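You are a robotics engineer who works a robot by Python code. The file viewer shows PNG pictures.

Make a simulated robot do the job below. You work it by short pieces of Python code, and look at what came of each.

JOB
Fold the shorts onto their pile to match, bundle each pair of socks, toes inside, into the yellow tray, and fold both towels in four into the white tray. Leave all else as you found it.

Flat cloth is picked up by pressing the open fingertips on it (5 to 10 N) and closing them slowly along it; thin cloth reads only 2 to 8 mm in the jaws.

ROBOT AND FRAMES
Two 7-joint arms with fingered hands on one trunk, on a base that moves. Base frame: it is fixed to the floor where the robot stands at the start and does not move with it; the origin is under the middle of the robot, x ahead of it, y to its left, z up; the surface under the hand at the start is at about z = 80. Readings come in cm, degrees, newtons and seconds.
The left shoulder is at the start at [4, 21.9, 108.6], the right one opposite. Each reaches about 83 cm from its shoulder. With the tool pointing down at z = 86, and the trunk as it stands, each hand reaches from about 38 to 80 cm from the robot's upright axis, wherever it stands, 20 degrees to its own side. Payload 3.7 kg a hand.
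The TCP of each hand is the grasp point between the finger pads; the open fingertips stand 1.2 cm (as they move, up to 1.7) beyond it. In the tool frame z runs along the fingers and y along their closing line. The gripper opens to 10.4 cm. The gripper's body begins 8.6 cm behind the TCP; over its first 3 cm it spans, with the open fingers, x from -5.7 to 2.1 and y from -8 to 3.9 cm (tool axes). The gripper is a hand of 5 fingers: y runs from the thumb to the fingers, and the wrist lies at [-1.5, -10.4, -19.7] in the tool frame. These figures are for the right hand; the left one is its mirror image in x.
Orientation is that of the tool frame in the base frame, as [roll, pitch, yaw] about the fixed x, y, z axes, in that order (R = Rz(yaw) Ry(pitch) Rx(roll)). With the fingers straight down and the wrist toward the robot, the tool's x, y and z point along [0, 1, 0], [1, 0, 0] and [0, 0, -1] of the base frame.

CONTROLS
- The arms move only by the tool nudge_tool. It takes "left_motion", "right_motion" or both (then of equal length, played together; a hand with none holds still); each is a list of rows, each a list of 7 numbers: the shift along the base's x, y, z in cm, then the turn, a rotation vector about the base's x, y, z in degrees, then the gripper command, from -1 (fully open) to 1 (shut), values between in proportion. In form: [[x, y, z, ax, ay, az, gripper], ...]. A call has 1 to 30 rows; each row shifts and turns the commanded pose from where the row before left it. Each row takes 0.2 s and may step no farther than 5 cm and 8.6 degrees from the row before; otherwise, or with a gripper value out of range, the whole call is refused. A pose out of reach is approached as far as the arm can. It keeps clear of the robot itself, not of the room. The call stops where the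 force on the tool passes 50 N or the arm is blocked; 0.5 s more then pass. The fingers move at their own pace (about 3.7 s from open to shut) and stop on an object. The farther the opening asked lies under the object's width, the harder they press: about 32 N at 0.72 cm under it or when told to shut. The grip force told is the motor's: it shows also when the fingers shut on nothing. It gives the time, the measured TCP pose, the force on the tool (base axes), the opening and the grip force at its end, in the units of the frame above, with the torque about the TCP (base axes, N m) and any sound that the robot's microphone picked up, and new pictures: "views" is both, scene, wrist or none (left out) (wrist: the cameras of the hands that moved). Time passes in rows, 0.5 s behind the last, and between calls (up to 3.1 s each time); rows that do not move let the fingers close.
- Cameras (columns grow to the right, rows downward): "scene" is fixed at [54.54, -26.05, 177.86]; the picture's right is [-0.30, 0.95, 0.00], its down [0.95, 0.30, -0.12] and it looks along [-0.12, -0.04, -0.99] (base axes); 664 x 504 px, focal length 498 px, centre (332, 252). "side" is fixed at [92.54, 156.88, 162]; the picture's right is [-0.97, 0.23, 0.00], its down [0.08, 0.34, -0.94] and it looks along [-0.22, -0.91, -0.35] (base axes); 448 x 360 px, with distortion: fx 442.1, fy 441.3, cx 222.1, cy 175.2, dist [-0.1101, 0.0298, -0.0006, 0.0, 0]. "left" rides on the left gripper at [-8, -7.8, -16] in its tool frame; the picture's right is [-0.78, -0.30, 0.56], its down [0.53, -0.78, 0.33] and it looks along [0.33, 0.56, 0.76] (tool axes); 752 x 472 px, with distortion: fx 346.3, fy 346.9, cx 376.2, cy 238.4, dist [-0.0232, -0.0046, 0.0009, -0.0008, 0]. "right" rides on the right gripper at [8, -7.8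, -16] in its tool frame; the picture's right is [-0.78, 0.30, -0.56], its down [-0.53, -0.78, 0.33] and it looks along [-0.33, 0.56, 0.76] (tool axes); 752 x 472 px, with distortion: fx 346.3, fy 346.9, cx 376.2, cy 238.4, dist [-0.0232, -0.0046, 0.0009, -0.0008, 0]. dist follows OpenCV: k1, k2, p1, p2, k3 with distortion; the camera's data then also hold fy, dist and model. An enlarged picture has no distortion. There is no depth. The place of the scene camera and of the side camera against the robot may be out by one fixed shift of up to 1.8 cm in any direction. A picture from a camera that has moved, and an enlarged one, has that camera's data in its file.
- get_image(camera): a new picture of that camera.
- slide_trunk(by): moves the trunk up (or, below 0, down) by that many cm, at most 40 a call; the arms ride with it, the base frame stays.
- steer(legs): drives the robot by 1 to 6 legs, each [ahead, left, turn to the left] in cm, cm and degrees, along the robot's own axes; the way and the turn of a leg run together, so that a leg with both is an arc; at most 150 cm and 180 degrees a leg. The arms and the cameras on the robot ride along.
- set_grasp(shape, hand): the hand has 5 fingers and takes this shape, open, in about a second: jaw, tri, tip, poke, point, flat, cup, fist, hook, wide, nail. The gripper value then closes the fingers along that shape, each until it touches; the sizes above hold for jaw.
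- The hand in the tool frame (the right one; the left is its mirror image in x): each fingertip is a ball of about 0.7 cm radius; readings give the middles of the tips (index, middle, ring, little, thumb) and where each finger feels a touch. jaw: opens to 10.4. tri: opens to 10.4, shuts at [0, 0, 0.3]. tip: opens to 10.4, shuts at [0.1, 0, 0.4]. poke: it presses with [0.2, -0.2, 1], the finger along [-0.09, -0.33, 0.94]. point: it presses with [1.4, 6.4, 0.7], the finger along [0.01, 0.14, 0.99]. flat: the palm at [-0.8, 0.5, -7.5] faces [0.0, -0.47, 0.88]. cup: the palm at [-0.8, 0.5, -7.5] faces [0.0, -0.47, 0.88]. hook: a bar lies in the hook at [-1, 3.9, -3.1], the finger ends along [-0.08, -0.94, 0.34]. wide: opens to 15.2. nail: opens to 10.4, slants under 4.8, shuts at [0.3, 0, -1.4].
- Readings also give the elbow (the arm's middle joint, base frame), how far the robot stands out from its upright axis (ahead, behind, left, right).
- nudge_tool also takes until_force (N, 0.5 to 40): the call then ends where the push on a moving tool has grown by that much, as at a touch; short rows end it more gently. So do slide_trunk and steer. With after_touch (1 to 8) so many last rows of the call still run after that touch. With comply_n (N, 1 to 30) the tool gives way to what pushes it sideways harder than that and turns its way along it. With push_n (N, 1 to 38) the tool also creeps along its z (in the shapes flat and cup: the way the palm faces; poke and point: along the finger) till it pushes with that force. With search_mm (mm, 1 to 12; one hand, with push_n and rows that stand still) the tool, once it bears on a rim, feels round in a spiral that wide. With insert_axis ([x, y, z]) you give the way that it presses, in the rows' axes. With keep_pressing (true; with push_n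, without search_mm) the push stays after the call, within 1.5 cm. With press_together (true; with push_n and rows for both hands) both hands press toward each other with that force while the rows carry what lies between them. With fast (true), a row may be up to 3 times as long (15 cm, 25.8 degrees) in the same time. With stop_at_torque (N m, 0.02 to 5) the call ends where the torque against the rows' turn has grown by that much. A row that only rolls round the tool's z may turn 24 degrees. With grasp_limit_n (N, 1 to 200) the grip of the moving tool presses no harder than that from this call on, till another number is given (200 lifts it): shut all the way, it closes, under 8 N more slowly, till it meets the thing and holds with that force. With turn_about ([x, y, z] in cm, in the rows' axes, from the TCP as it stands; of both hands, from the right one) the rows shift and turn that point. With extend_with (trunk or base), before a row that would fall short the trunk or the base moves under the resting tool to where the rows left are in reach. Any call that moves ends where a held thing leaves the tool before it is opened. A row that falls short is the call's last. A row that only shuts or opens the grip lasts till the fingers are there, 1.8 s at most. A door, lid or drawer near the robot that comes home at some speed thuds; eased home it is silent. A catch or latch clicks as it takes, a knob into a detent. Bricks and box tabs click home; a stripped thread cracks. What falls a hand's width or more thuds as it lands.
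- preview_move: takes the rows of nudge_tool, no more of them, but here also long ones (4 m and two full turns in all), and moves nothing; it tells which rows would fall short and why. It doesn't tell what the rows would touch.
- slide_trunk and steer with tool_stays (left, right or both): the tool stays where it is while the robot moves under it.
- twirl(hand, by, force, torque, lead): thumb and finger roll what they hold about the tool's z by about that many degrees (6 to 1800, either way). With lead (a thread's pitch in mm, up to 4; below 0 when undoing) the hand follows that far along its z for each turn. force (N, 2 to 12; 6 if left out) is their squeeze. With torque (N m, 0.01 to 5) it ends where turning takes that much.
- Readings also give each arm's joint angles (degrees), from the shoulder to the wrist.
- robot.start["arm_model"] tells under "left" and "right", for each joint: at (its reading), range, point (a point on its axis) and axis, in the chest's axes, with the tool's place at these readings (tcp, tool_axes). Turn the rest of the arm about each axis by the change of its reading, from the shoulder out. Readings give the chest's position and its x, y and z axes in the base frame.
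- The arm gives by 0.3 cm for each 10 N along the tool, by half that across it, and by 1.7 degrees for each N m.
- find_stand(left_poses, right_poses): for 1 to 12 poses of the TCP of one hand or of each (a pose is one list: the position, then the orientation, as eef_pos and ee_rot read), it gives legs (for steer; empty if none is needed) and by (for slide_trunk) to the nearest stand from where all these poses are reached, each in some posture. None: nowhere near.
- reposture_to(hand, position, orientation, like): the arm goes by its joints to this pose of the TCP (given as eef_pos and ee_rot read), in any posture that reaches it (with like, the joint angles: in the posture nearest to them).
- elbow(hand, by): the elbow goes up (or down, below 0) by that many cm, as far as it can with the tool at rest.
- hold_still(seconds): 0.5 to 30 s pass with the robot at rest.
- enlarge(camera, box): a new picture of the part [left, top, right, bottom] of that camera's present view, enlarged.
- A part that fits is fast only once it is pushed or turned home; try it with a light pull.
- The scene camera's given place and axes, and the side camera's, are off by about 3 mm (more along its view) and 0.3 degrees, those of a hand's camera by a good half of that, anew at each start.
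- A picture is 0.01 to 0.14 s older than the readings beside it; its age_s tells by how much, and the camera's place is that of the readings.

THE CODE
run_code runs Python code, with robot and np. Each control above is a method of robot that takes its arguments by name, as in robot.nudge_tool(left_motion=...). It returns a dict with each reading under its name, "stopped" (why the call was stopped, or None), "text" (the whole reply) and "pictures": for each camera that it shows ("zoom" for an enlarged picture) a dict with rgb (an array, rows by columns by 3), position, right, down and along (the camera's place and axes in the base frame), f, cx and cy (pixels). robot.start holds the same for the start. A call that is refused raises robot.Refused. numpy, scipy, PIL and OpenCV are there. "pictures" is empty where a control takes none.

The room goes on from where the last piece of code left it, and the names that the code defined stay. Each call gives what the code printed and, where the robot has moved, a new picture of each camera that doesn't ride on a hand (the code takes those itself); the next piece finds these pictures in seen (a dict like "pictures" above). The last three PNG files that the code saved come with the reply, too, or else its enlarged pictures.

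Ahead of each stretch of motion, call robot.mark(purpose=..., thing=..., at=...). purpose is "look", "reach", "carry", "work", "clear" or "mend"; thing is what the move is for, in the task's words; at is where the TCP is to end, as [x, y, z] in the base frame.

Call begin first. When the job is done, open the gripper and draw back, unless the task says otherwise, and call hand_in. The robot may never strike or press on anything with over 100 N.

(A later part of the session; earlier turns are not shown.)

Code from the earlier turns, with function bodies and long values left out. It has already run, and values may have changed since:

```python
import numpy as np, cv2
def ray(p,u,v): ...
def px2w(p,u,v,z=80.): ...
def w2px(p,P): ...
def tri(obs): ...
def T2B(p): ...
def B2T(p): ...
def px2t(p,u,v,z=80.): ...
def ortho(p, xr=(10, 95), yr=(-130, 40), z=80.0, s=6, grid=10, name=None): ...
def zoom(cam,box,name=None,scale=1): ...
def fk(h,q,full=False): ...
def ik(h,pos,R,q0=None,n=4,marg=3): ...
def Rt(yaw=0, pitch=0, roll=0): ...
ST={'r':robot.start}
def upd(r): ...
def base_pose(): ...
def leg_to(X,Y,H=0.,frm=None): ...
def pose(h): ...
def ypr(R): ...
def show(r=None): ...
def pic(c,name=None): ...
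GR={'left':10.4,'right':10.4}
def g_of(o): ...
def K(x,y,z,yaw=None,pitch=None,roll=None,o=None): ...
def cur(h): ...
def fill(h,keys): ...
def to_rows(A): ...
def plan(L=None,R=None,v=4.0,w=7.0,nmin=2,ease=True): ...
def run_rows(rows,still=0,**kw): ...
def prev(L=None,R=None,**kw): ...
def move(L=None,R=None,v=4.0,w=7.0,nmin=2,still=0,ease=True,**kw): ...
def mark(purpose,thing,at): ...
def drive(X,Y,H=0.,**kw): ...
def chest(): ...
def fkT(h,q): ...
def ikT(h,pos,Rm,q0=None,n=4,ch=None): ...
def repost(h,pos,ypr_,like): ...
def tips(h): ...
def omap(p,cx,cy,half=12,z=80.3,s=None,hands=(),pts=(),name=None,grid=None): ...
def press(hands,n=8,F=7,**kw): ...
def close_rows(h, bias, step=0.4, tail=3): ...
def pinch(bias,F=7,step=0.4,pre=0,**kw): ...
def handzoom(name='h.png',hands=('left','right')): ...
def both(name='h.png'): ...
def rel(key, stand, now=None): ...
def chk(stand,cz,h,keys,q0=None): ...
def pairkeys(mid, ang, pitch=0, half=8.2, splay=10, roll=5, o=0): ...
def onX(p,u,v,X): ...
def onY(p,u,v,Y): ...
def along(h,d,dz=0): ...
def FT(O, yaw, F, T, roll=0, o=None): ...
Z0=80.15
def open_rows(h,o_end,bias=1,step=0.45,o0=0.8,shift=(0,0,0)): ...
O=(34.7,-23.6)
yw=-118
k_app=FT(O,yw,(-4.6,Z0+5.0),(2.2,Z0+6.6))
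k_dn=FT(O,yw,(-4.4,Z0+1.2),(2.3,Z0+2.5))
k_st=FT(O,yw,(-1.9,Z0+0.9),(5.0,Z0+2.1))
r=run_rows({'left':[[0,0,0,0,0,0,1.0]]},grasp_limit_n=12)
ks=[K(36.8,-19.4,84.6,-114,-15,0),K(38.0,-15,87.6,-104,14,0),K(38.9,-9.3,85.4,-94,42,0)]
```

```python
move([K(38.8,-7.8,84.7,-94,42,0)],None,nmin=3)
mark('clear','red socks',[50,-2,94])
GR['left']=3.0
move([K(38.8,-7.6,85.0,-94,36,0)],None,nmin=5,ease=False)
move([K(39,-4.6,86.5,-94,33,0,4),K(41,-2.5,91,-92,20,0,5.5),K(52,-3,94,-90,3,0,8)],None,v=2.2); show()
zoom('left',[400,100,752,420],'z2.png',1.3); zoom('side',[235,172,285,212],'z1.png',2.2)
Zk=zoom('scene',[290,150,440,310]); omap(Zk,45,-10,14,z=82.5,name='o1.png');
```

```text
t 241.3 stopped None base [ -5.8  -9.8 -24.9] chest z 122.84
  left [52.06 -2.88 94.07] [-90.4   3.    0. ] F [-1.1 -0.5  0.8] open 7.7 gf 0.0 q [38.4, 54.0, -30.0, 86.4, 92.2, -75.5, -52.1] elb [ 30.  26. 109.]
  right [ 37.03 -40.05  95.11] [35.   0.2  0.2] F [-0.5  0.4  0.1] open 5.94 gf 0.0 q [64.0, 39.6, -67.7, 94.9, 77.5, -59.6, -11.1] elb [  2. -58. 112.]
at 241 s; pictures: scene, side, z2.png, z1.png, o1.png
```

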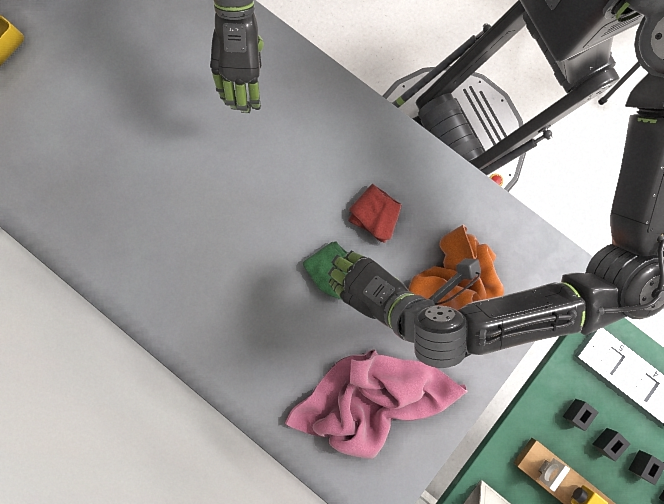

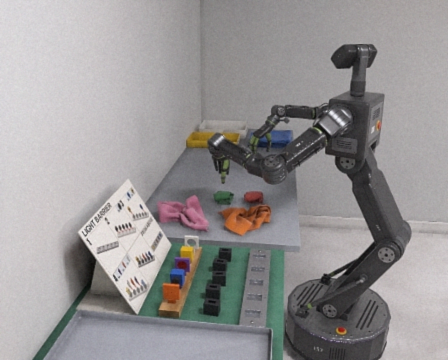

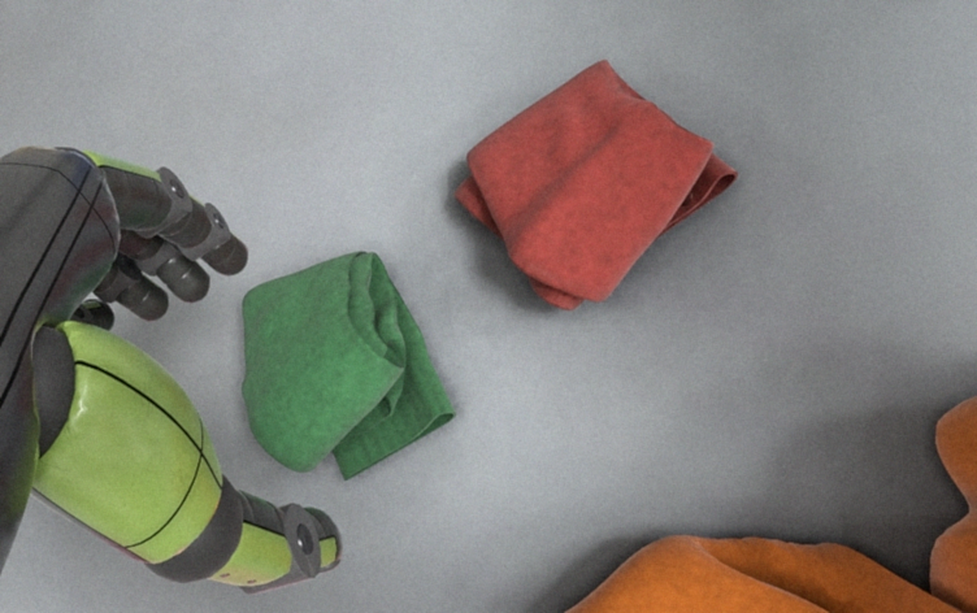

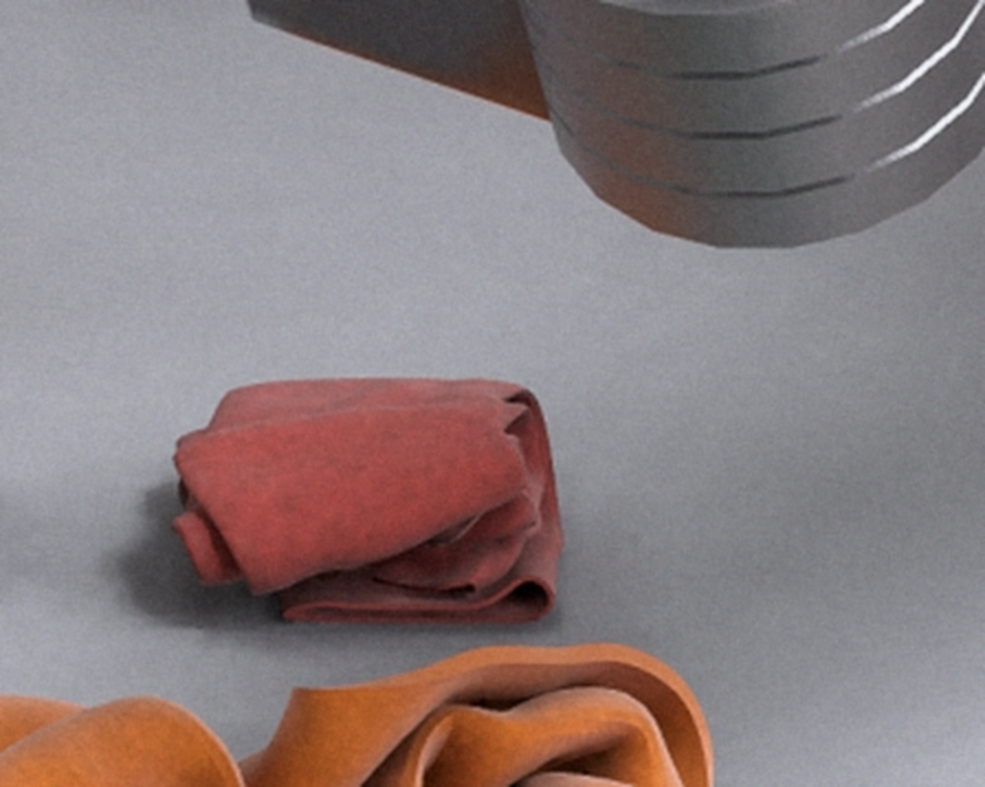

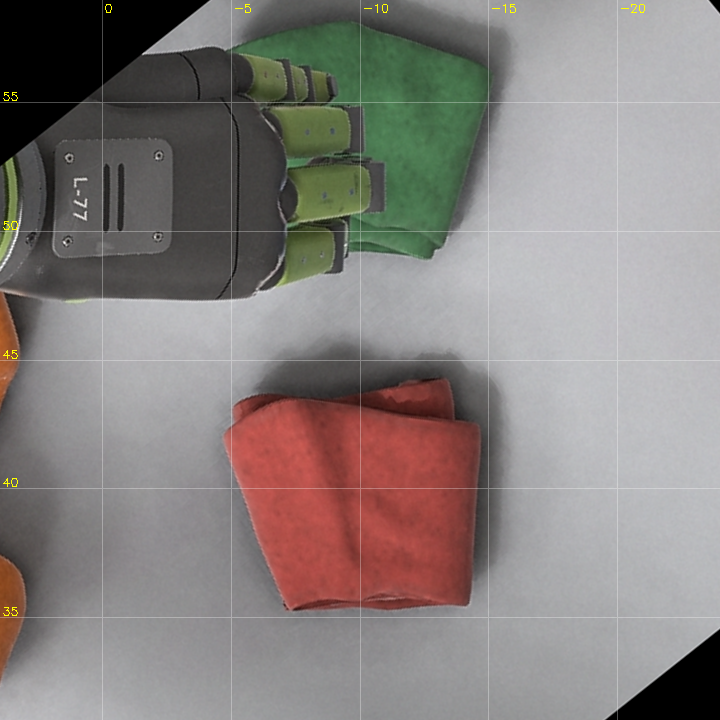

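```python
b=tuple(base_pose())
chk(b,122.8,'right',[[39.3,-8.8,81.4,0,0,0],[39.3,-8.8,81.4,10,0,0]],[64,39,-67,95,77,-59,-11])
chk(b,122.8,'left',[[53.2,-9.3,81.4,0,0,0],[53.2,-9.3,81.4,-10,0,0]],[38,54,-30,86,92,-75,-52])
Lk=[K(55,2,97,-50,0,0,9),K(56,8,98,-15,0,0,9.6)]
Rk=[K(38.5,-22,93,15,0,0,9.5),K(39.2,-8.9,88,3,0,0,10)]
prev(Lk+[Lk[-1]],Rk+[K(39.2,-8.9,81.6)],v=3.5)
```

```text
right [39.3, -8.8, 81.4, 0, 0, 0] err 0.0 [ 52.  -9. -90.  77.  18. -71.  69.] elb [ 14. -35. 104.]
right [39.3, -8.8, 81.4, 10, 0, 0] err 0.0 [ 54.  -6. -91.  78.  23. -64.  60.] elb [ 14. -37. 105.]
left [53.2, -9.3, 81.4, 0, 0, 0] err 0.0 [ 25.  28. -33.  93.   6. -78.  56.] elb [25. 16. 98.]
left [53.2, -9.3, 81.4, -10, 0, 0] err 0.0 [ 25.  32. -34.  94.  13. -72.  48.] elb [26. 17. 99.]
15 rows: every row is in reach
left fingertips at the last pose, as now bent (base frame): [[58.5, -16.0, 97.5], [59.5, -14.6, 97.5], [60.5, -13.2, 97.9], [61.2, -12.0, 99.2], [51.2, -9.9, 97.6]]
right fingertips at the last pose, as now bent (base frame): [[37.1, -23.0, 81.2], [36.5, -24.6, 81.2], [36.0, -26.1, 81.6], [35.7, -27.7, 82.8], [29.8, -21.2, 81.3]]
at 241 s; pictures: scene, side
```

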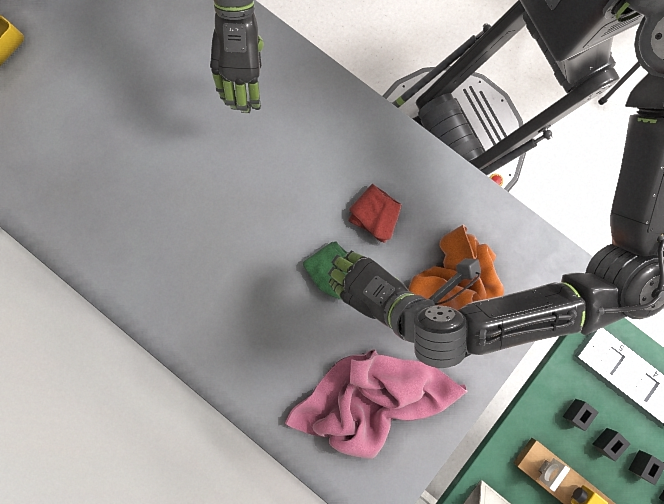

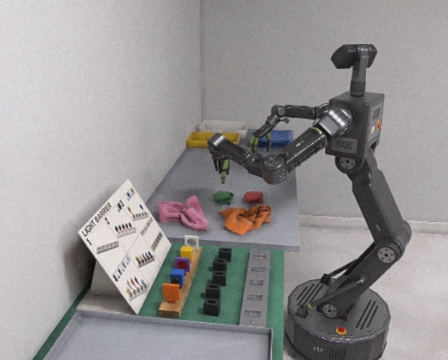

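```python
mark('reach','red sock bundle',[38.7,-9.4,81.3])
GR['right']=10.0
move(Lk+[K(55.5,8,97,-8,0,0,9.8)],[K(38.5,-22,93,15,0,0,10),K(38.9,-9.6,88,3,0,0,10),K(38.9,-9.4,81.35,2,1,0)],v=3.2); show()
zoom('right',[150,100,560,472],'z1.png',1.2)
GR['right']=4.4
move(None,[K(38.3,-9.4,81.3)],nmin=12,ease=False,grasp_limit_n=5); show(); print(ST['r']['right_fingertips'])
zoom('right',[150,100,560,472],'z2.png',1.2); zoom('side',[235,172,285,212],'z3.png',2.2);
```

```text
t 244.5 stopped None base [ -5.8  -9.8 -24.9] chest z 122.78
  left [55.48  7.99 96.93] [-7.9  0.1 -0.2] F [-0.6  0.1  0. ] open 9.57 gf 0.0 q [26.3, 70.5, -25.4, 109.6, 47.8, -71.2, 46.8] elb [ 26.  32. 113.]
  right [38.84 -9.41 81.3 ] [ 2.1  0.7 -0.1] F [-0.6  0.2  0.5] open 9.62 gf 0.0 q [53.6, -6.4, -92.5, 80.4, 18.8, -70.0, 69.5] elb [ 14. -37. 104.]
t 248.6 stopped None base [ -5.8  -9.8 -24.9] chest z 122.78
  left [55.5   7.98 96.93] [-7.9  0.1 -0.1] F [-0.6  0.1  0.1] open 9.57 gf 0.1 q [26.4, 70.5, -25.4, 109.6, 47.9, -71.2, 46.7] elb [ 26.  32. 113.]
  right [38.33 -9.34 81.29] [ 2.   0.7 -0.1] F [-0.2  0.3  0.3] open 2.93 gf 0.5 q [53.3, -6.0, -92.7, 81.6, 18.3, -70.7, 70.0] elb [ 14. -37. 104.]
[[0.59, 2.35, 0.42], [-1.02, 2.29, 0.34], [-2.75, 1.79, 0.04], [-4.27, 1.98, -1.19], [0.07, -2.41, 0.34]]
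at 249 s; pictures: scene, side, z1.png, z2.png, z3.png
```

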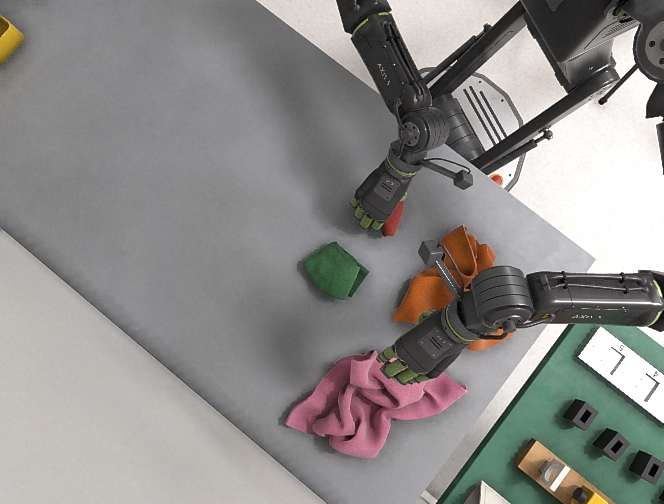

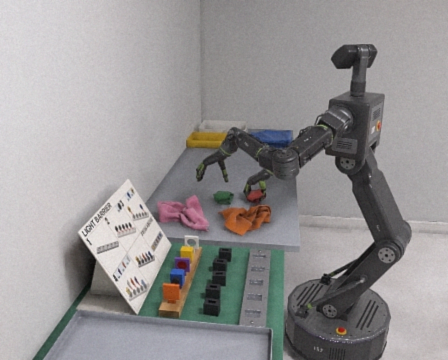

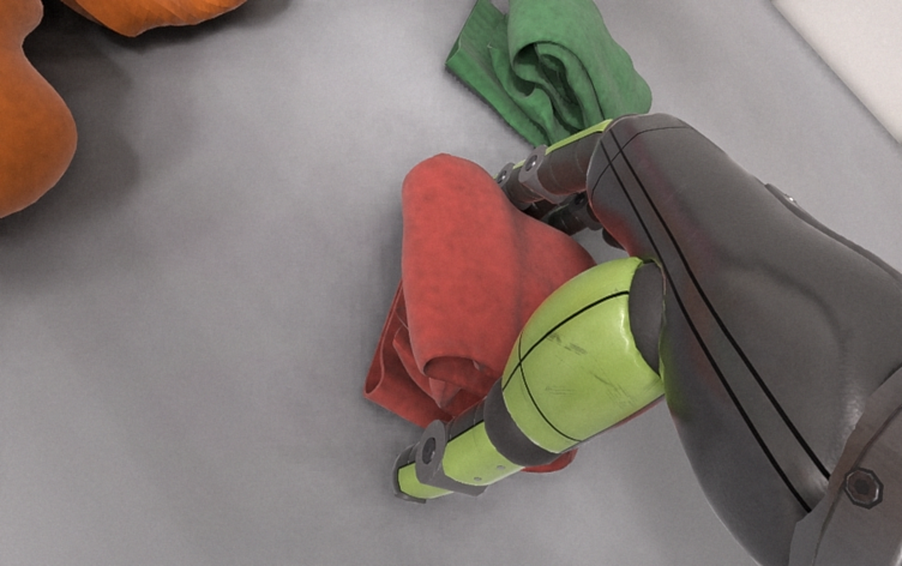

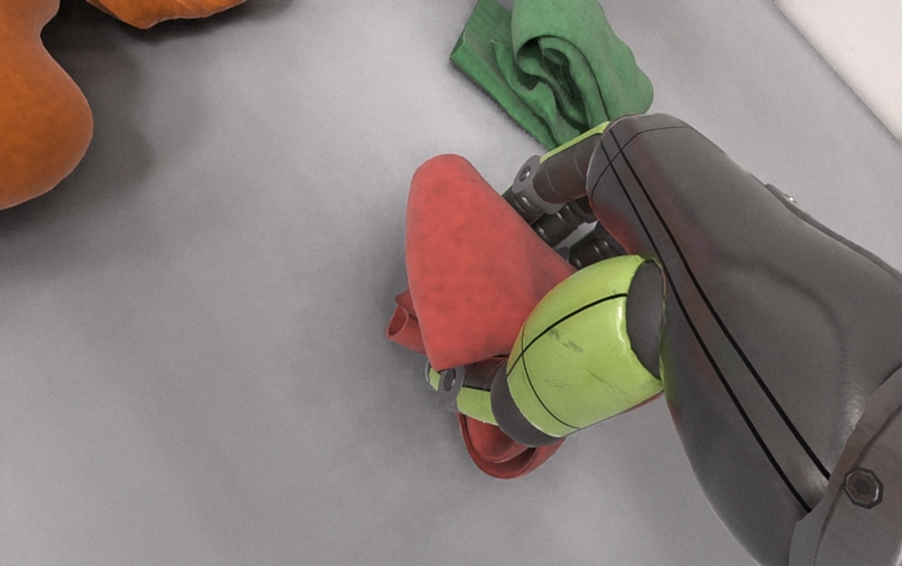

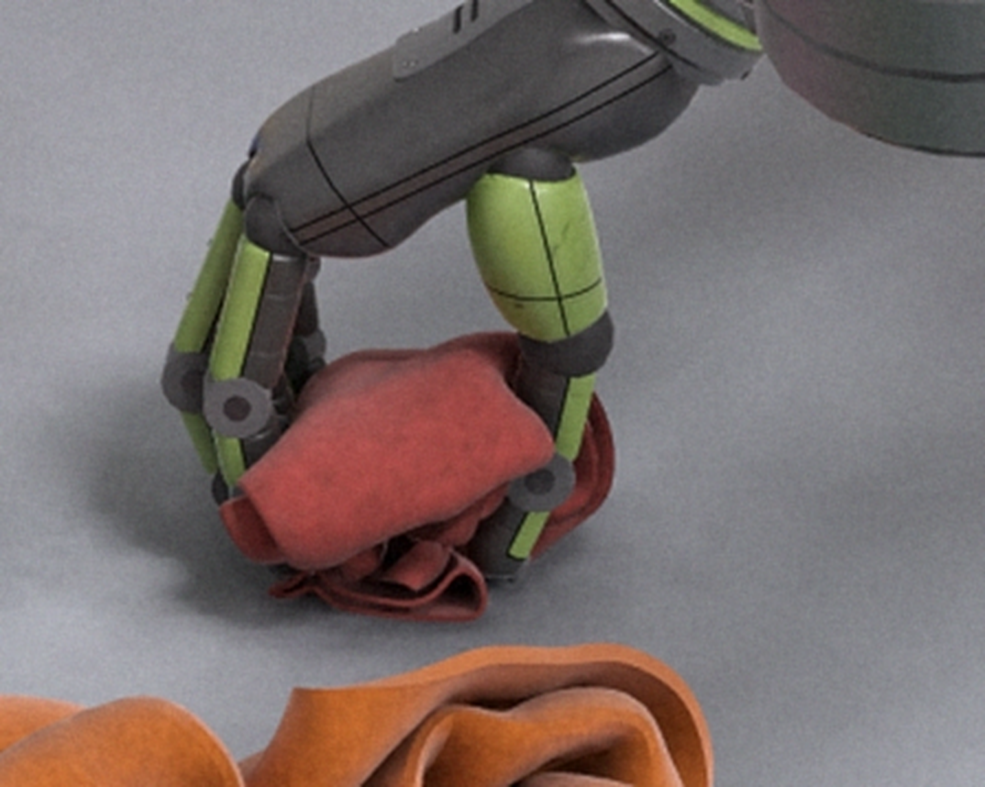

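```python
mark('carry','red sock bundle',[40,-45,97])
move(None,[K(38.3,-9.6,85),K(38.5,-13,91)],v=1.8); show()
zoom('side',[235,160,285,200],'z3.png',2.2); zoom('left',[400,0,752,300],'z2.png',1.2);
```

```text
t 250.5 stopped None base [ -5.8  -9.8 -24.9] chest z 122.88
  left [55.48  7.9  96.9 ] [-8.   0.1 -0.2] F [-0.6  0.3 -0.1] open 9.57 gf 0.0 q [26.2, 70.4, -25.5, 109.6, 47.7, -71.0, 46.8] elb [ 26.  33. 113.]
  right [ 38.5  -13.01  91.06] [ 1.9  0.9 -0.4] F [-0.6  0.3  0. ] open 1.62 gf 0.4 q [61.6, -0.1, -84.9, 95.7, 27.3, -81.5, 66.1] elb [ 15. -41. 108.]
at 251 s; pictures: scene, side, z3.png, z2.png
```

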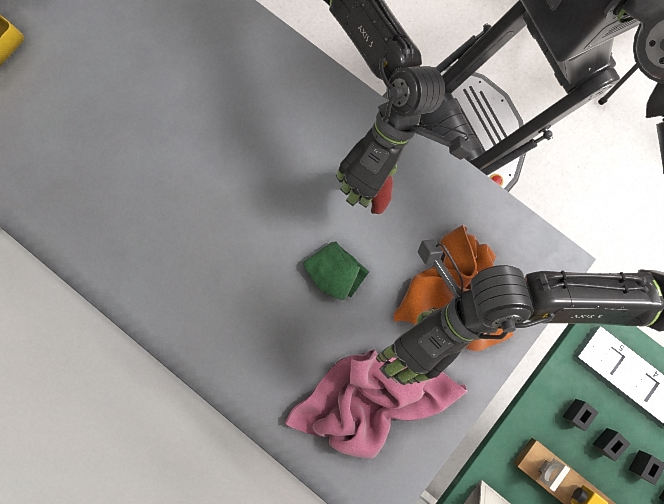

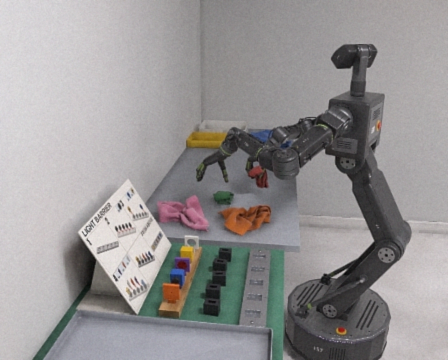

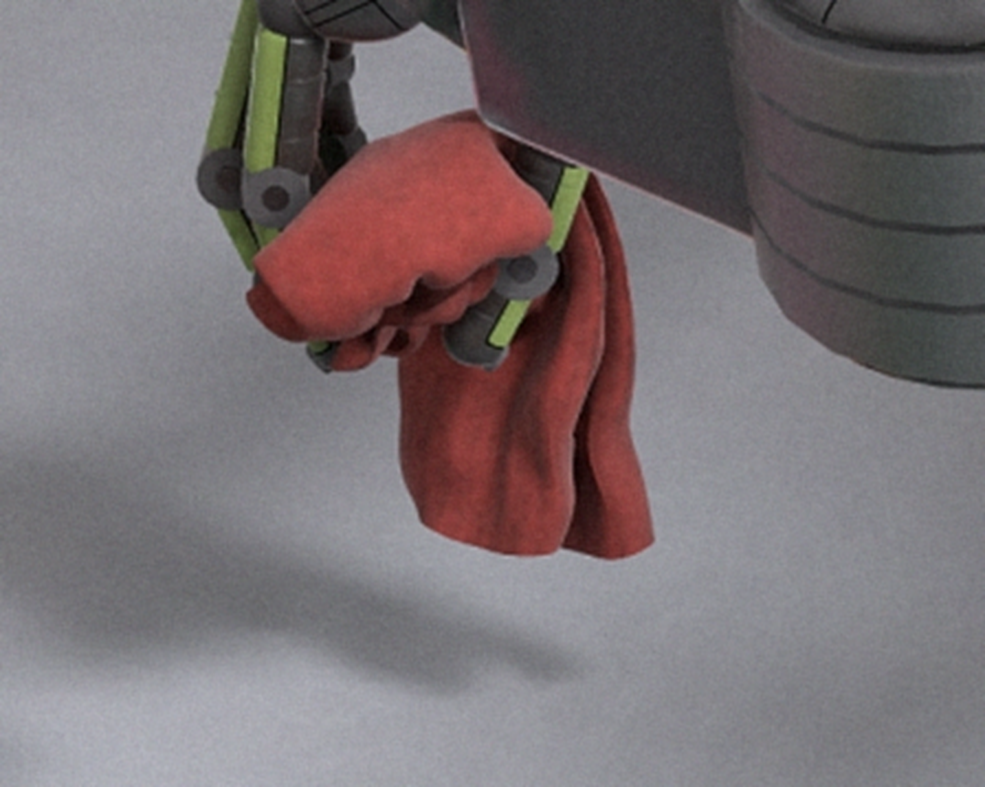

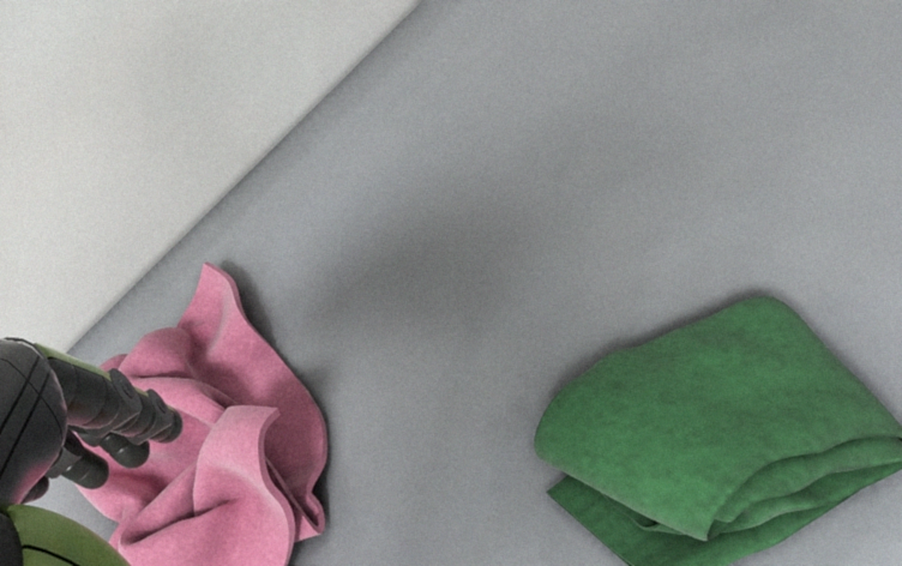

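```python
O=(52.1,-13.5); yw=-104
k_app=FT(O,yw,(-2.6,Z0+6.5),(6.2,Z0+8.6)); k_dn=FT(O,yw,(-2.3,Z0+0.85),(6.2,Z0+4.6))
mark('reach','green sock bundle',k_dn[:3])
Rk=[K(39,-28,96,0,0,0),K(39,-42,98,-10,0,0),K(39,-46,98,-15,0,0),K(39,-46,98)]
Lk=[K(55.5,5,96,-40,-3,0,8.5),K(54,-5,92,-85,-9,0,8),k_app,k_dn]
move(Lk,Rk,v=3,w=7.5); show(); print(ST['r']['right_fingertips'])
zoom('left',[200,120,560,440],'z2.png',1.3); zoom('right',[150,100,560,472],'z1.png',1.2);
```

```text
t 255.8 stopped None base [ -5.8  -9.8 -24.9] chest z 122.76
  left [ 52.48 -11.78  83.19] [-103.8  -24.     0.3] F [-1.  -0.5  2.1] open 8.02 gf 0.1 q [53.1, 29.2, -53.5, 66.0, 64.9, -82.0, -53.4] elb [ 34.  11. 107.]
  right [ 39.04 -46.04  97.92] [-15.2  -0.1   0.3] F [-0.3  0.3 -0.4] open 1.62 gf 0.5 q [68.4, 39.4, -69.9, 100.3, 47.4, -73.2, 49.2] elb [  3. -58. 114.]
[[0.51, 1.37, 0.39], [-1.11, 1.37, 0.37], [-2.68, 0.88, 0.15], [-4.32, 1.07, -1.18], [-0.01, -1.61, 0.22]]
at 256 s; pictures: scene, side, z2.png, z1.png
```

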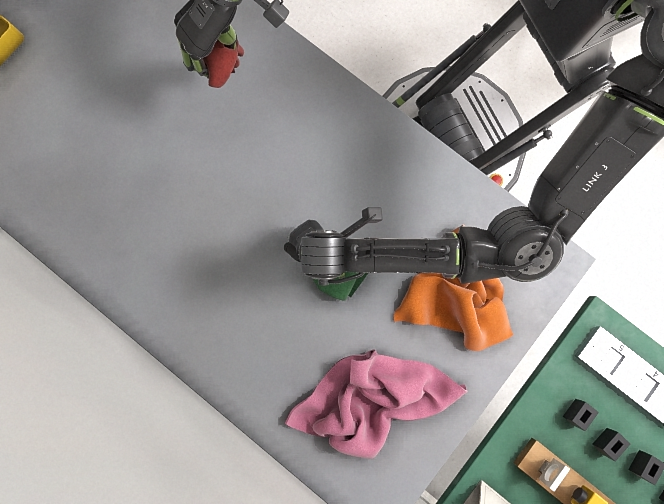

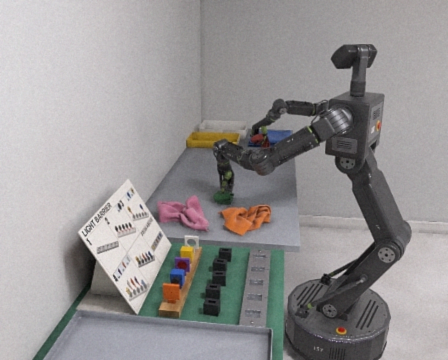

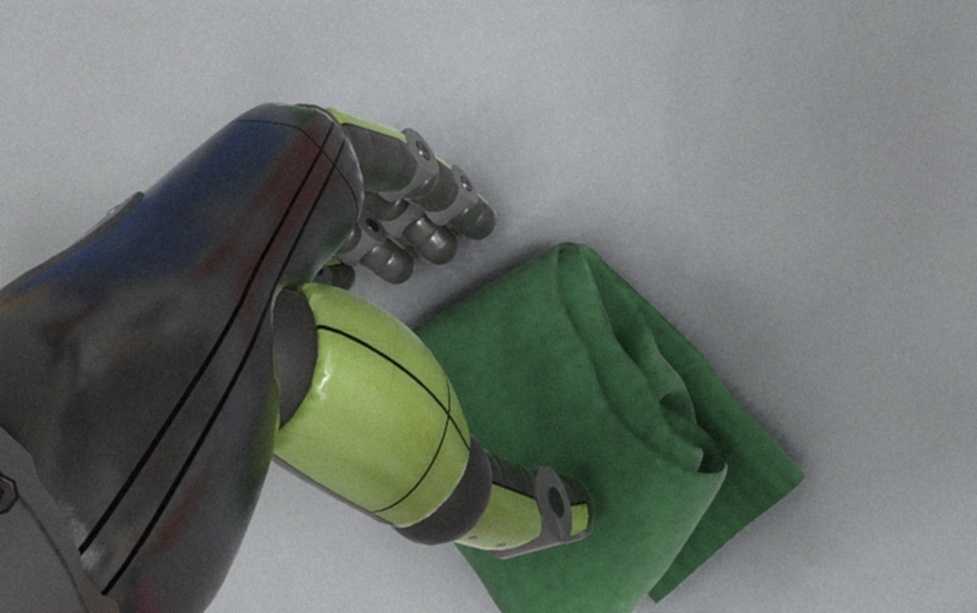

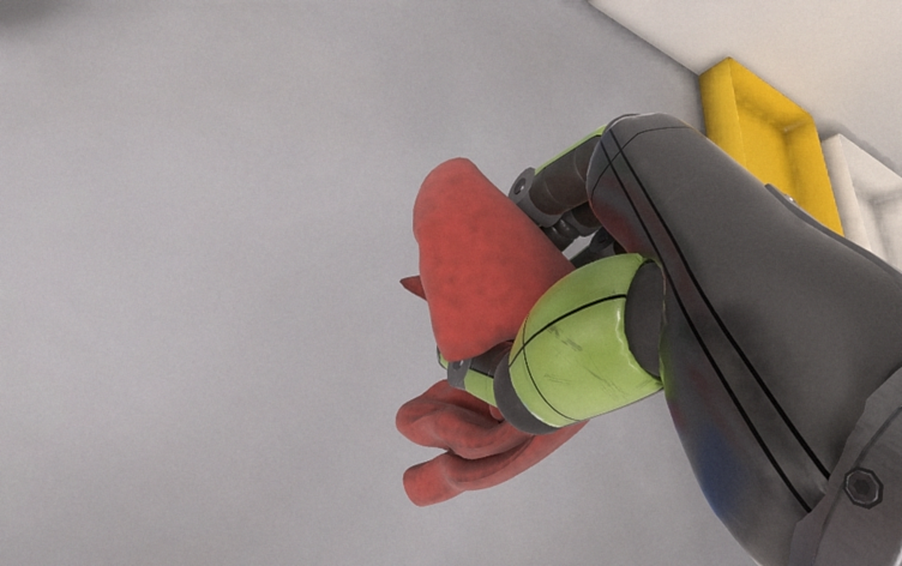

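```python
ks=[FT(O,yw,(-1.6,Z0+0.85),(6.3,Z0+2.6)),FT(O,yw,(1.2,Z0+0.85),(6.3,Z0+2.2)),FT(O,yw,(4.0,Z0+0.95),(6.1,Z0+2.7))]
mark('reach','green sock bundle',ks[-1][:3])
move(ks,None,v=0.3,w=2.0,ease=False,grasp_limit_n=10)
r=run_rows({'left':[[0,0,0,0,0,0,1.0]]},grasp_limit_n=10); show(); print(r['left_fingertips'])
a=cur('left')
mark('carry','green sock bundle',[a[0],a[1],90])
if r['left_opening']>0.5: move([K(a[0],a[1],85),K(a[0],a[1]-2,90)],None,v=1.8); show()
zoom('left',[200,120,600,472],'z2.png',1.3); zoom('side',[200,160,255,210],'z1.png',2.2);
```

```text
t 261.3 stopped None base [ -5.8  -9.8 -24.9] chest z 122.83
  left [53.27 -8.88 82.36] [-103.8  -39.8    0.4] F [-1.5 -1.6  3.3] open 1.54 gf 9.7 q [56.8, 26.1, -62.1, 61.8, 56.3, -87.2, -49.2] elb [ 35.   9. 108.]
  right [ 39.07 -46.03  97.93] [-15.2  -0.1   0.3] F [-0.4  0.3  0. ] open 1.62 gf 0.8 q [68.4, 39.3, -69.9, 100.2, 47.3, -73.2, 49.2] elb [  3. -58. 114.]
[[-0.59, 1.47, 0.28], [1.14, 1.41, 0.34], [2.82, 1.1, 0.09], [4.23, 1.2, -1.12], [-0.1, -1.31, 0.24]]
t 263.1 stopped None base [ -5.8  -9.8 -24.9] chest z 122.84
  left [ 53.3  -10.73  89.83] [-103.6  -39.8    0.3] F [-1.3 -0.6  0.3] open 1.5 gf 10.4 q [62.7, 25.9, -59.8, 66.7, 58.5, -96.7, -46.1] elb [ 36.   9. 110.]
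  right [ 39.05 -46.    97.93] [-15.2  -0.1   0.3] F [-0.3  0.3  0. ] open 1.62 gf 0.6 q [68.4, 39.4, -69.9, 100.3, 47.3, -73.2, 49.2] elb [  3. -58. 114.]
at 263 s; pictures: scene, side, z2.png, z1.png
```

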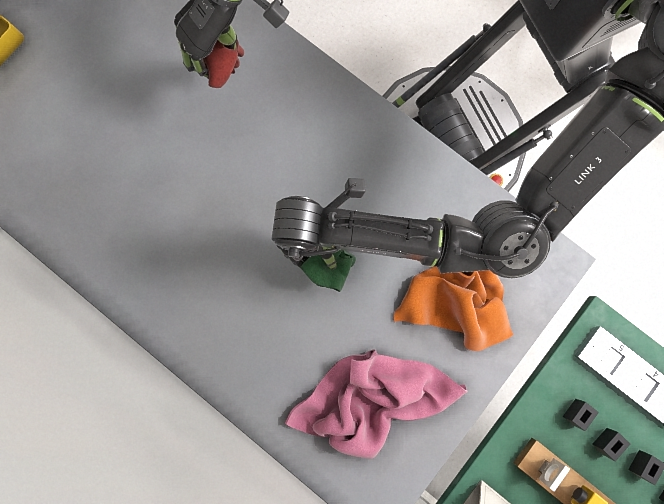

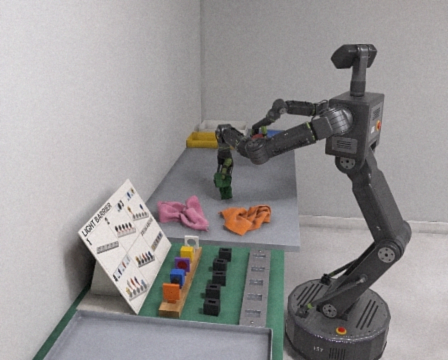

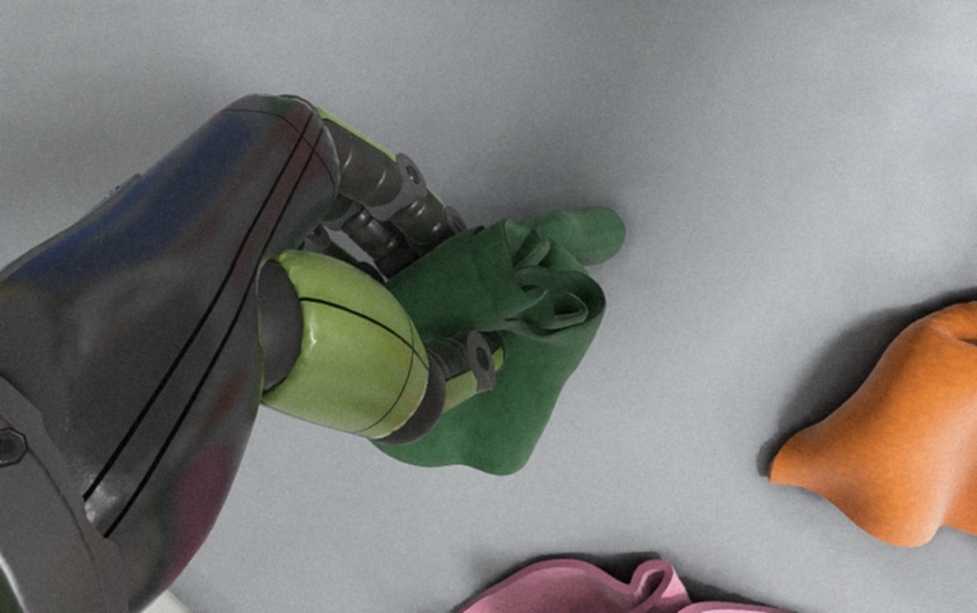

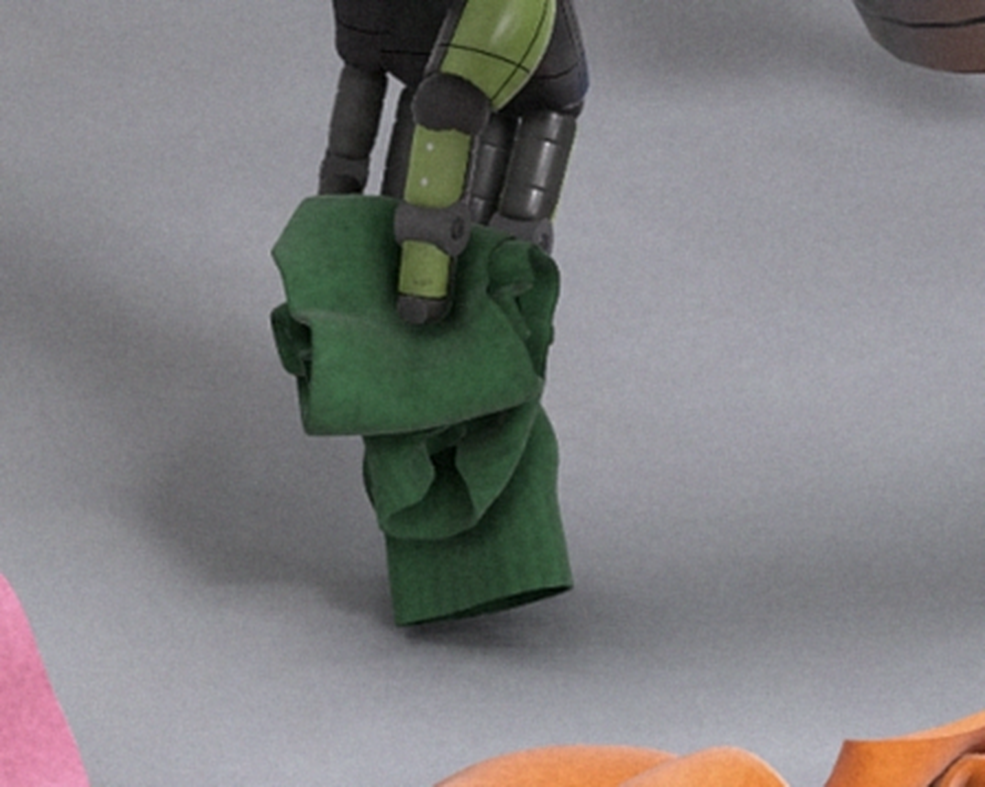

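```python
print(ST['r']['stands out'])
st=(15,-86,-10)
chk(st,113,'right',[[69,-95.5,89,45,0,0],[77,-102,82.3,45,0,0],[66,-124,100,10,0,0]],[68,39,-70,100,47,-73,49])
chk(st,113,'left',[[60,-93.5,90,-75,-25,0],[62.5,-101.5,83,-75,-30,0]],[62,26,-60,67,58,-96,-46])
Sd=pic('side'); zoom('side',[300,110,420,260],'z1.png',2)
kl=rel(K(60,-72,96,-75,-25,0),st); print(np.round(kl[:6],1))
print(np.round(rel(list(cur('right')),tuple(base_pose()),np.array(st)),1))
```

```text
[61.0, 29.0, 42.0, 48.0]
right [69, -95.5, 89, 45, 0, 0] err 0.0 [ 73.  24. -73.  84.  72. -61.   2.] elb [  41. -124.  105.]
right [77, -102, 82.3, 45, 0, 0] err 0.0 [ 70.  15. -68.  51.  81. -56. -28.] elb [  43. -120.  103.]
right [66, -124, 100, 10, 0, 0] err 0.0 [ 68.  51. -44.  91.  68. -81.  10.] elb [  31. -135.  107.]
left [60, -93.5, 90, -75, -25, 0] err 0.0 [  67.   10.  -59.   87.   64. -101.   -0.] elb [ 52. -66. 102.]
left [62.5, -101.5, 83, -75, -30, 0] err 0.0 [ 74.  -6. -76.  54.  68. -86.  -7.] elb [ 51. -75. 105.]
[ 41.3  -7.8  96.  -89.9 -25.    0. ]
[ 6.770e+01 -1.094e+02  9.790e+01 -3.000e-01 -1.000e-01  3.000e-01
  4.400e+00]
at 263 s; pictures: z1.png
```

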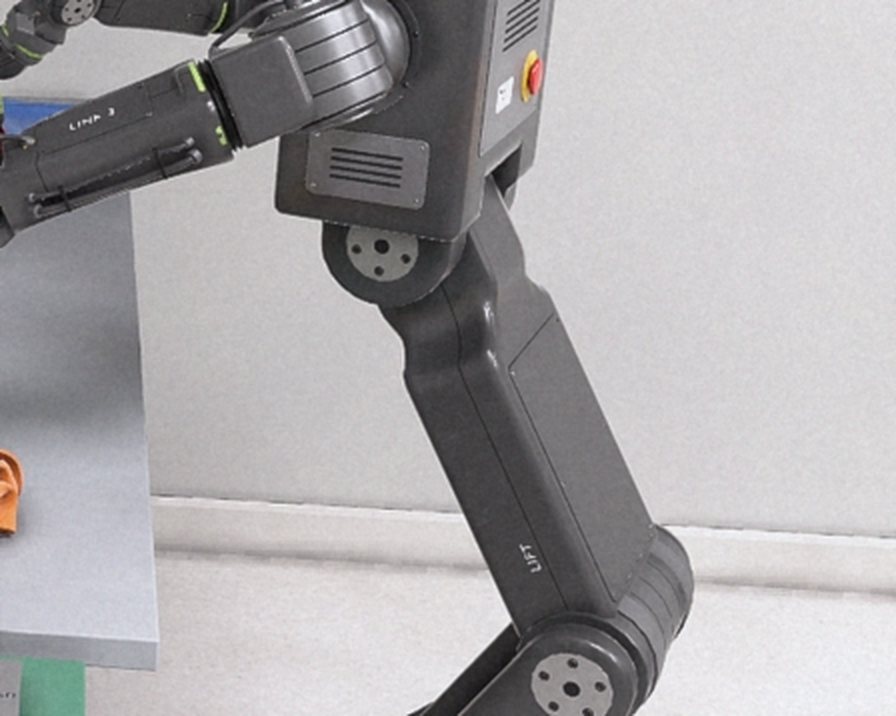

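```python
mark('carry','sock bundles',[69,-104,98])
move([K(51,-11,98,-97,-28,0)],[K(39,-41,100,0,0,0)],v=2.5)
drive(15,-85,-8); 
r=upd(robot.slide_trunk(by=-10,tool_stays='both')); show(); print(r['stands out'])
La,Ra=both(); Zs=zoom('side',[175,100,265,170],'z1.png',2)
omap(Ra,68,-105,24,z=86.6,name='o1.png',hands=['right']);
```

```text
t 289.7 stopped None base [ 16.1 -84.8  -7.7] chest z 112.94
  left [ 70.44 -69.29  97.99] [-80.3 -27.8  -0.1] F [-0.9 -0.9  0.4] open 1.42 gf 10.2 q [74.1, 30.9, -46.7, 78.5, 72.6, -112.2, -33.6] elb [ 52. -52. 107.]
  right [  67.76 -101.46  100.12] [17.3  0.1  0.2] F [-0.5  0.4  0. ] open 1.62 gf 0.7 q [80.8, 35.6, -64.4, 101.3, 64.1, -81.0, 35.8] elb [  41. -127.  110.]
[60.0, 36.0, 45.0, 46.0]
at 290 s; pictures: scene, side, h.png, z1.png, o1.png
```

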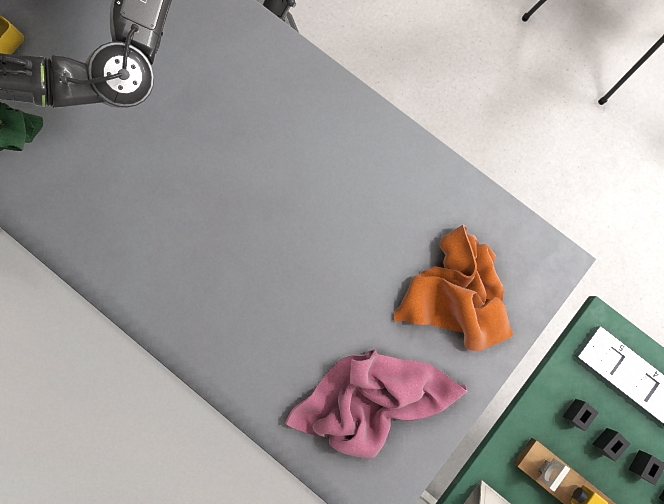

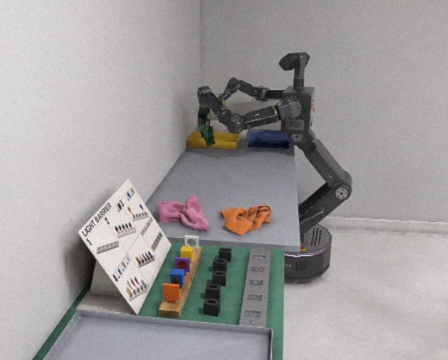

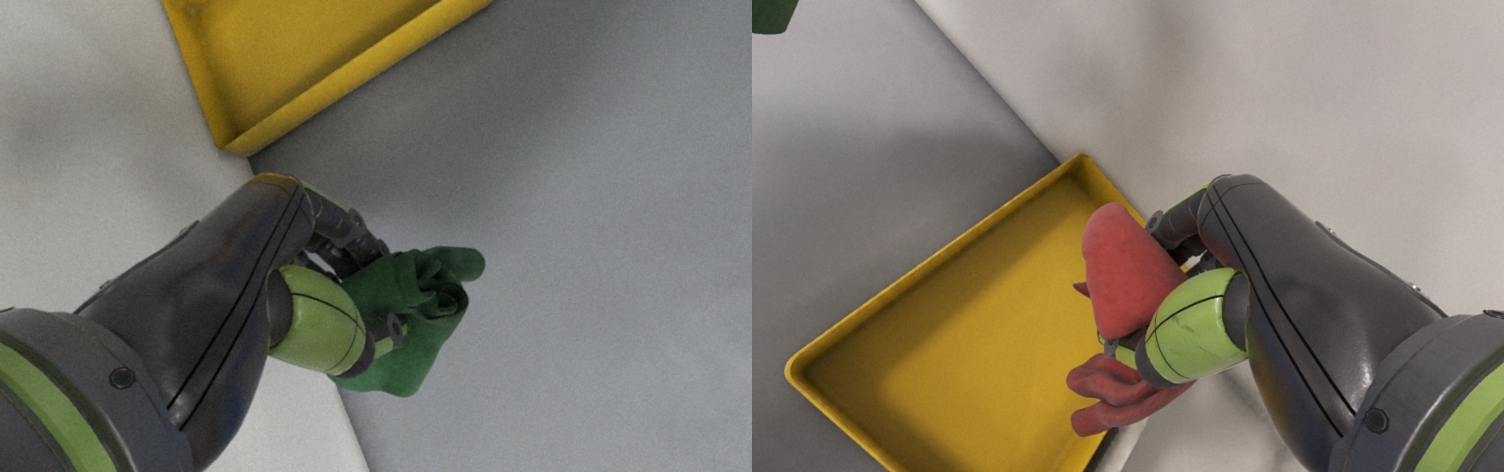

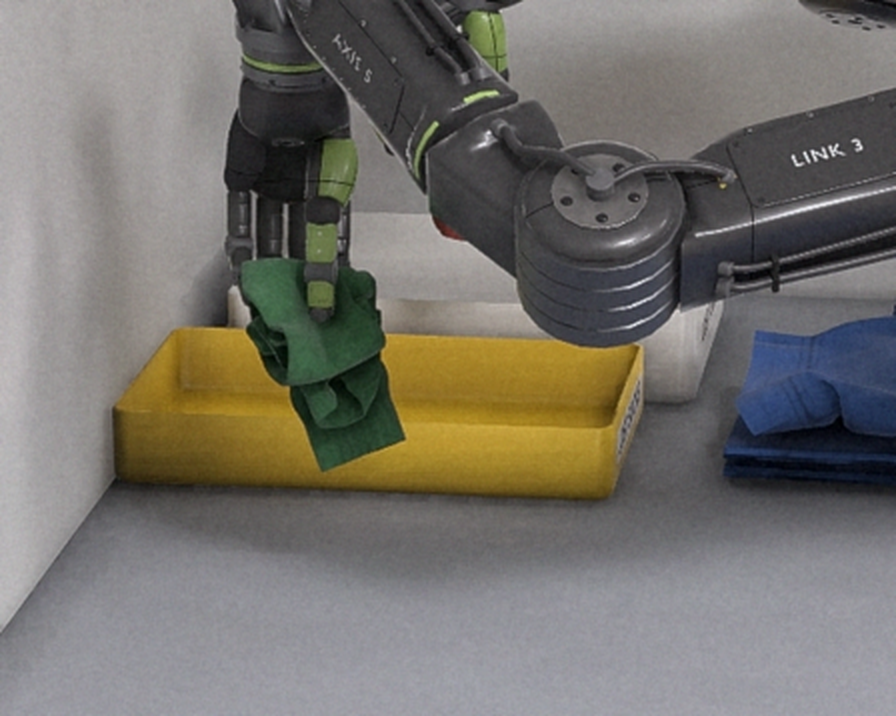

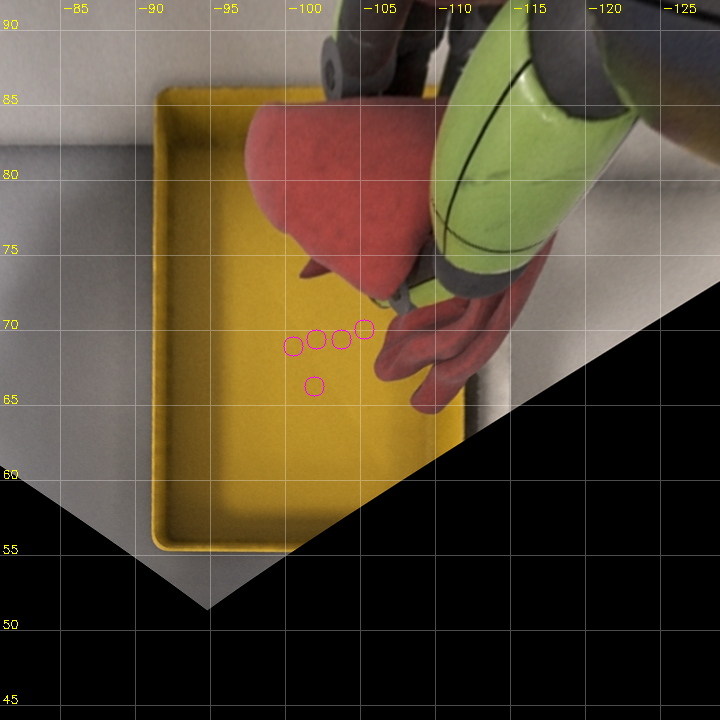

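```python
p,Rm=pose('right')
for uv in [(1070-752,380),(1075-752,430),(1180-752,395)]:
    w=px2t(Ra,*uv,z=92.6); print((Rm.T@(w-p)).round(1))
print('front',(Rm.T@(px2t(Ra,1100-752,207,z=102)-p)).round(1),(Rm.T@(px2t(Ra,1105-752,337,z=103)-p)).round(1))
mark('carry','red sock bundle',[77,-102,82.6])
move(None,[K(69,-97.5,94,50,0,0),K(70,-95.5,89.2,58,0,0)],v=2.5); show()
La,Ra=both(); Zs=zoom('side',[180,105,250,160],'z1.png',2)
```

```text
[-2.1 -3.3  7.5]
[-3.7 -6.   7.5]
[-11.7  -0.7   7.5]
front [ 3.9  3.3 -1.9] [ 1.5 -3.1 -2.9]
t 292.4 stopped None base [ 16.1 -84.8  -7.7] chest z 112.93
  left [ 70.44 -69.24  97.94] [-80.2 -27.8  -0.1] F [-1.1 -1.   0.4] open 1.42 gf 9.7 q [74.0, 30.9, -46.7, 78.6, 72.6, -112.2, -33.6] elb [ 52. -52. 107.]
  right [ 70.05 -95.57  89.2 ] [58.   0.3  0.1] F [-0.3 -0.   0. ] open 1.63 gf 0.9 q [69.8, 26.0, -65.0, 81.3, 80.2, -66.2, -18.0] elb [  43. -123.  104.]
at 293 s; pictures: scene, side, h.png, z1.png
```

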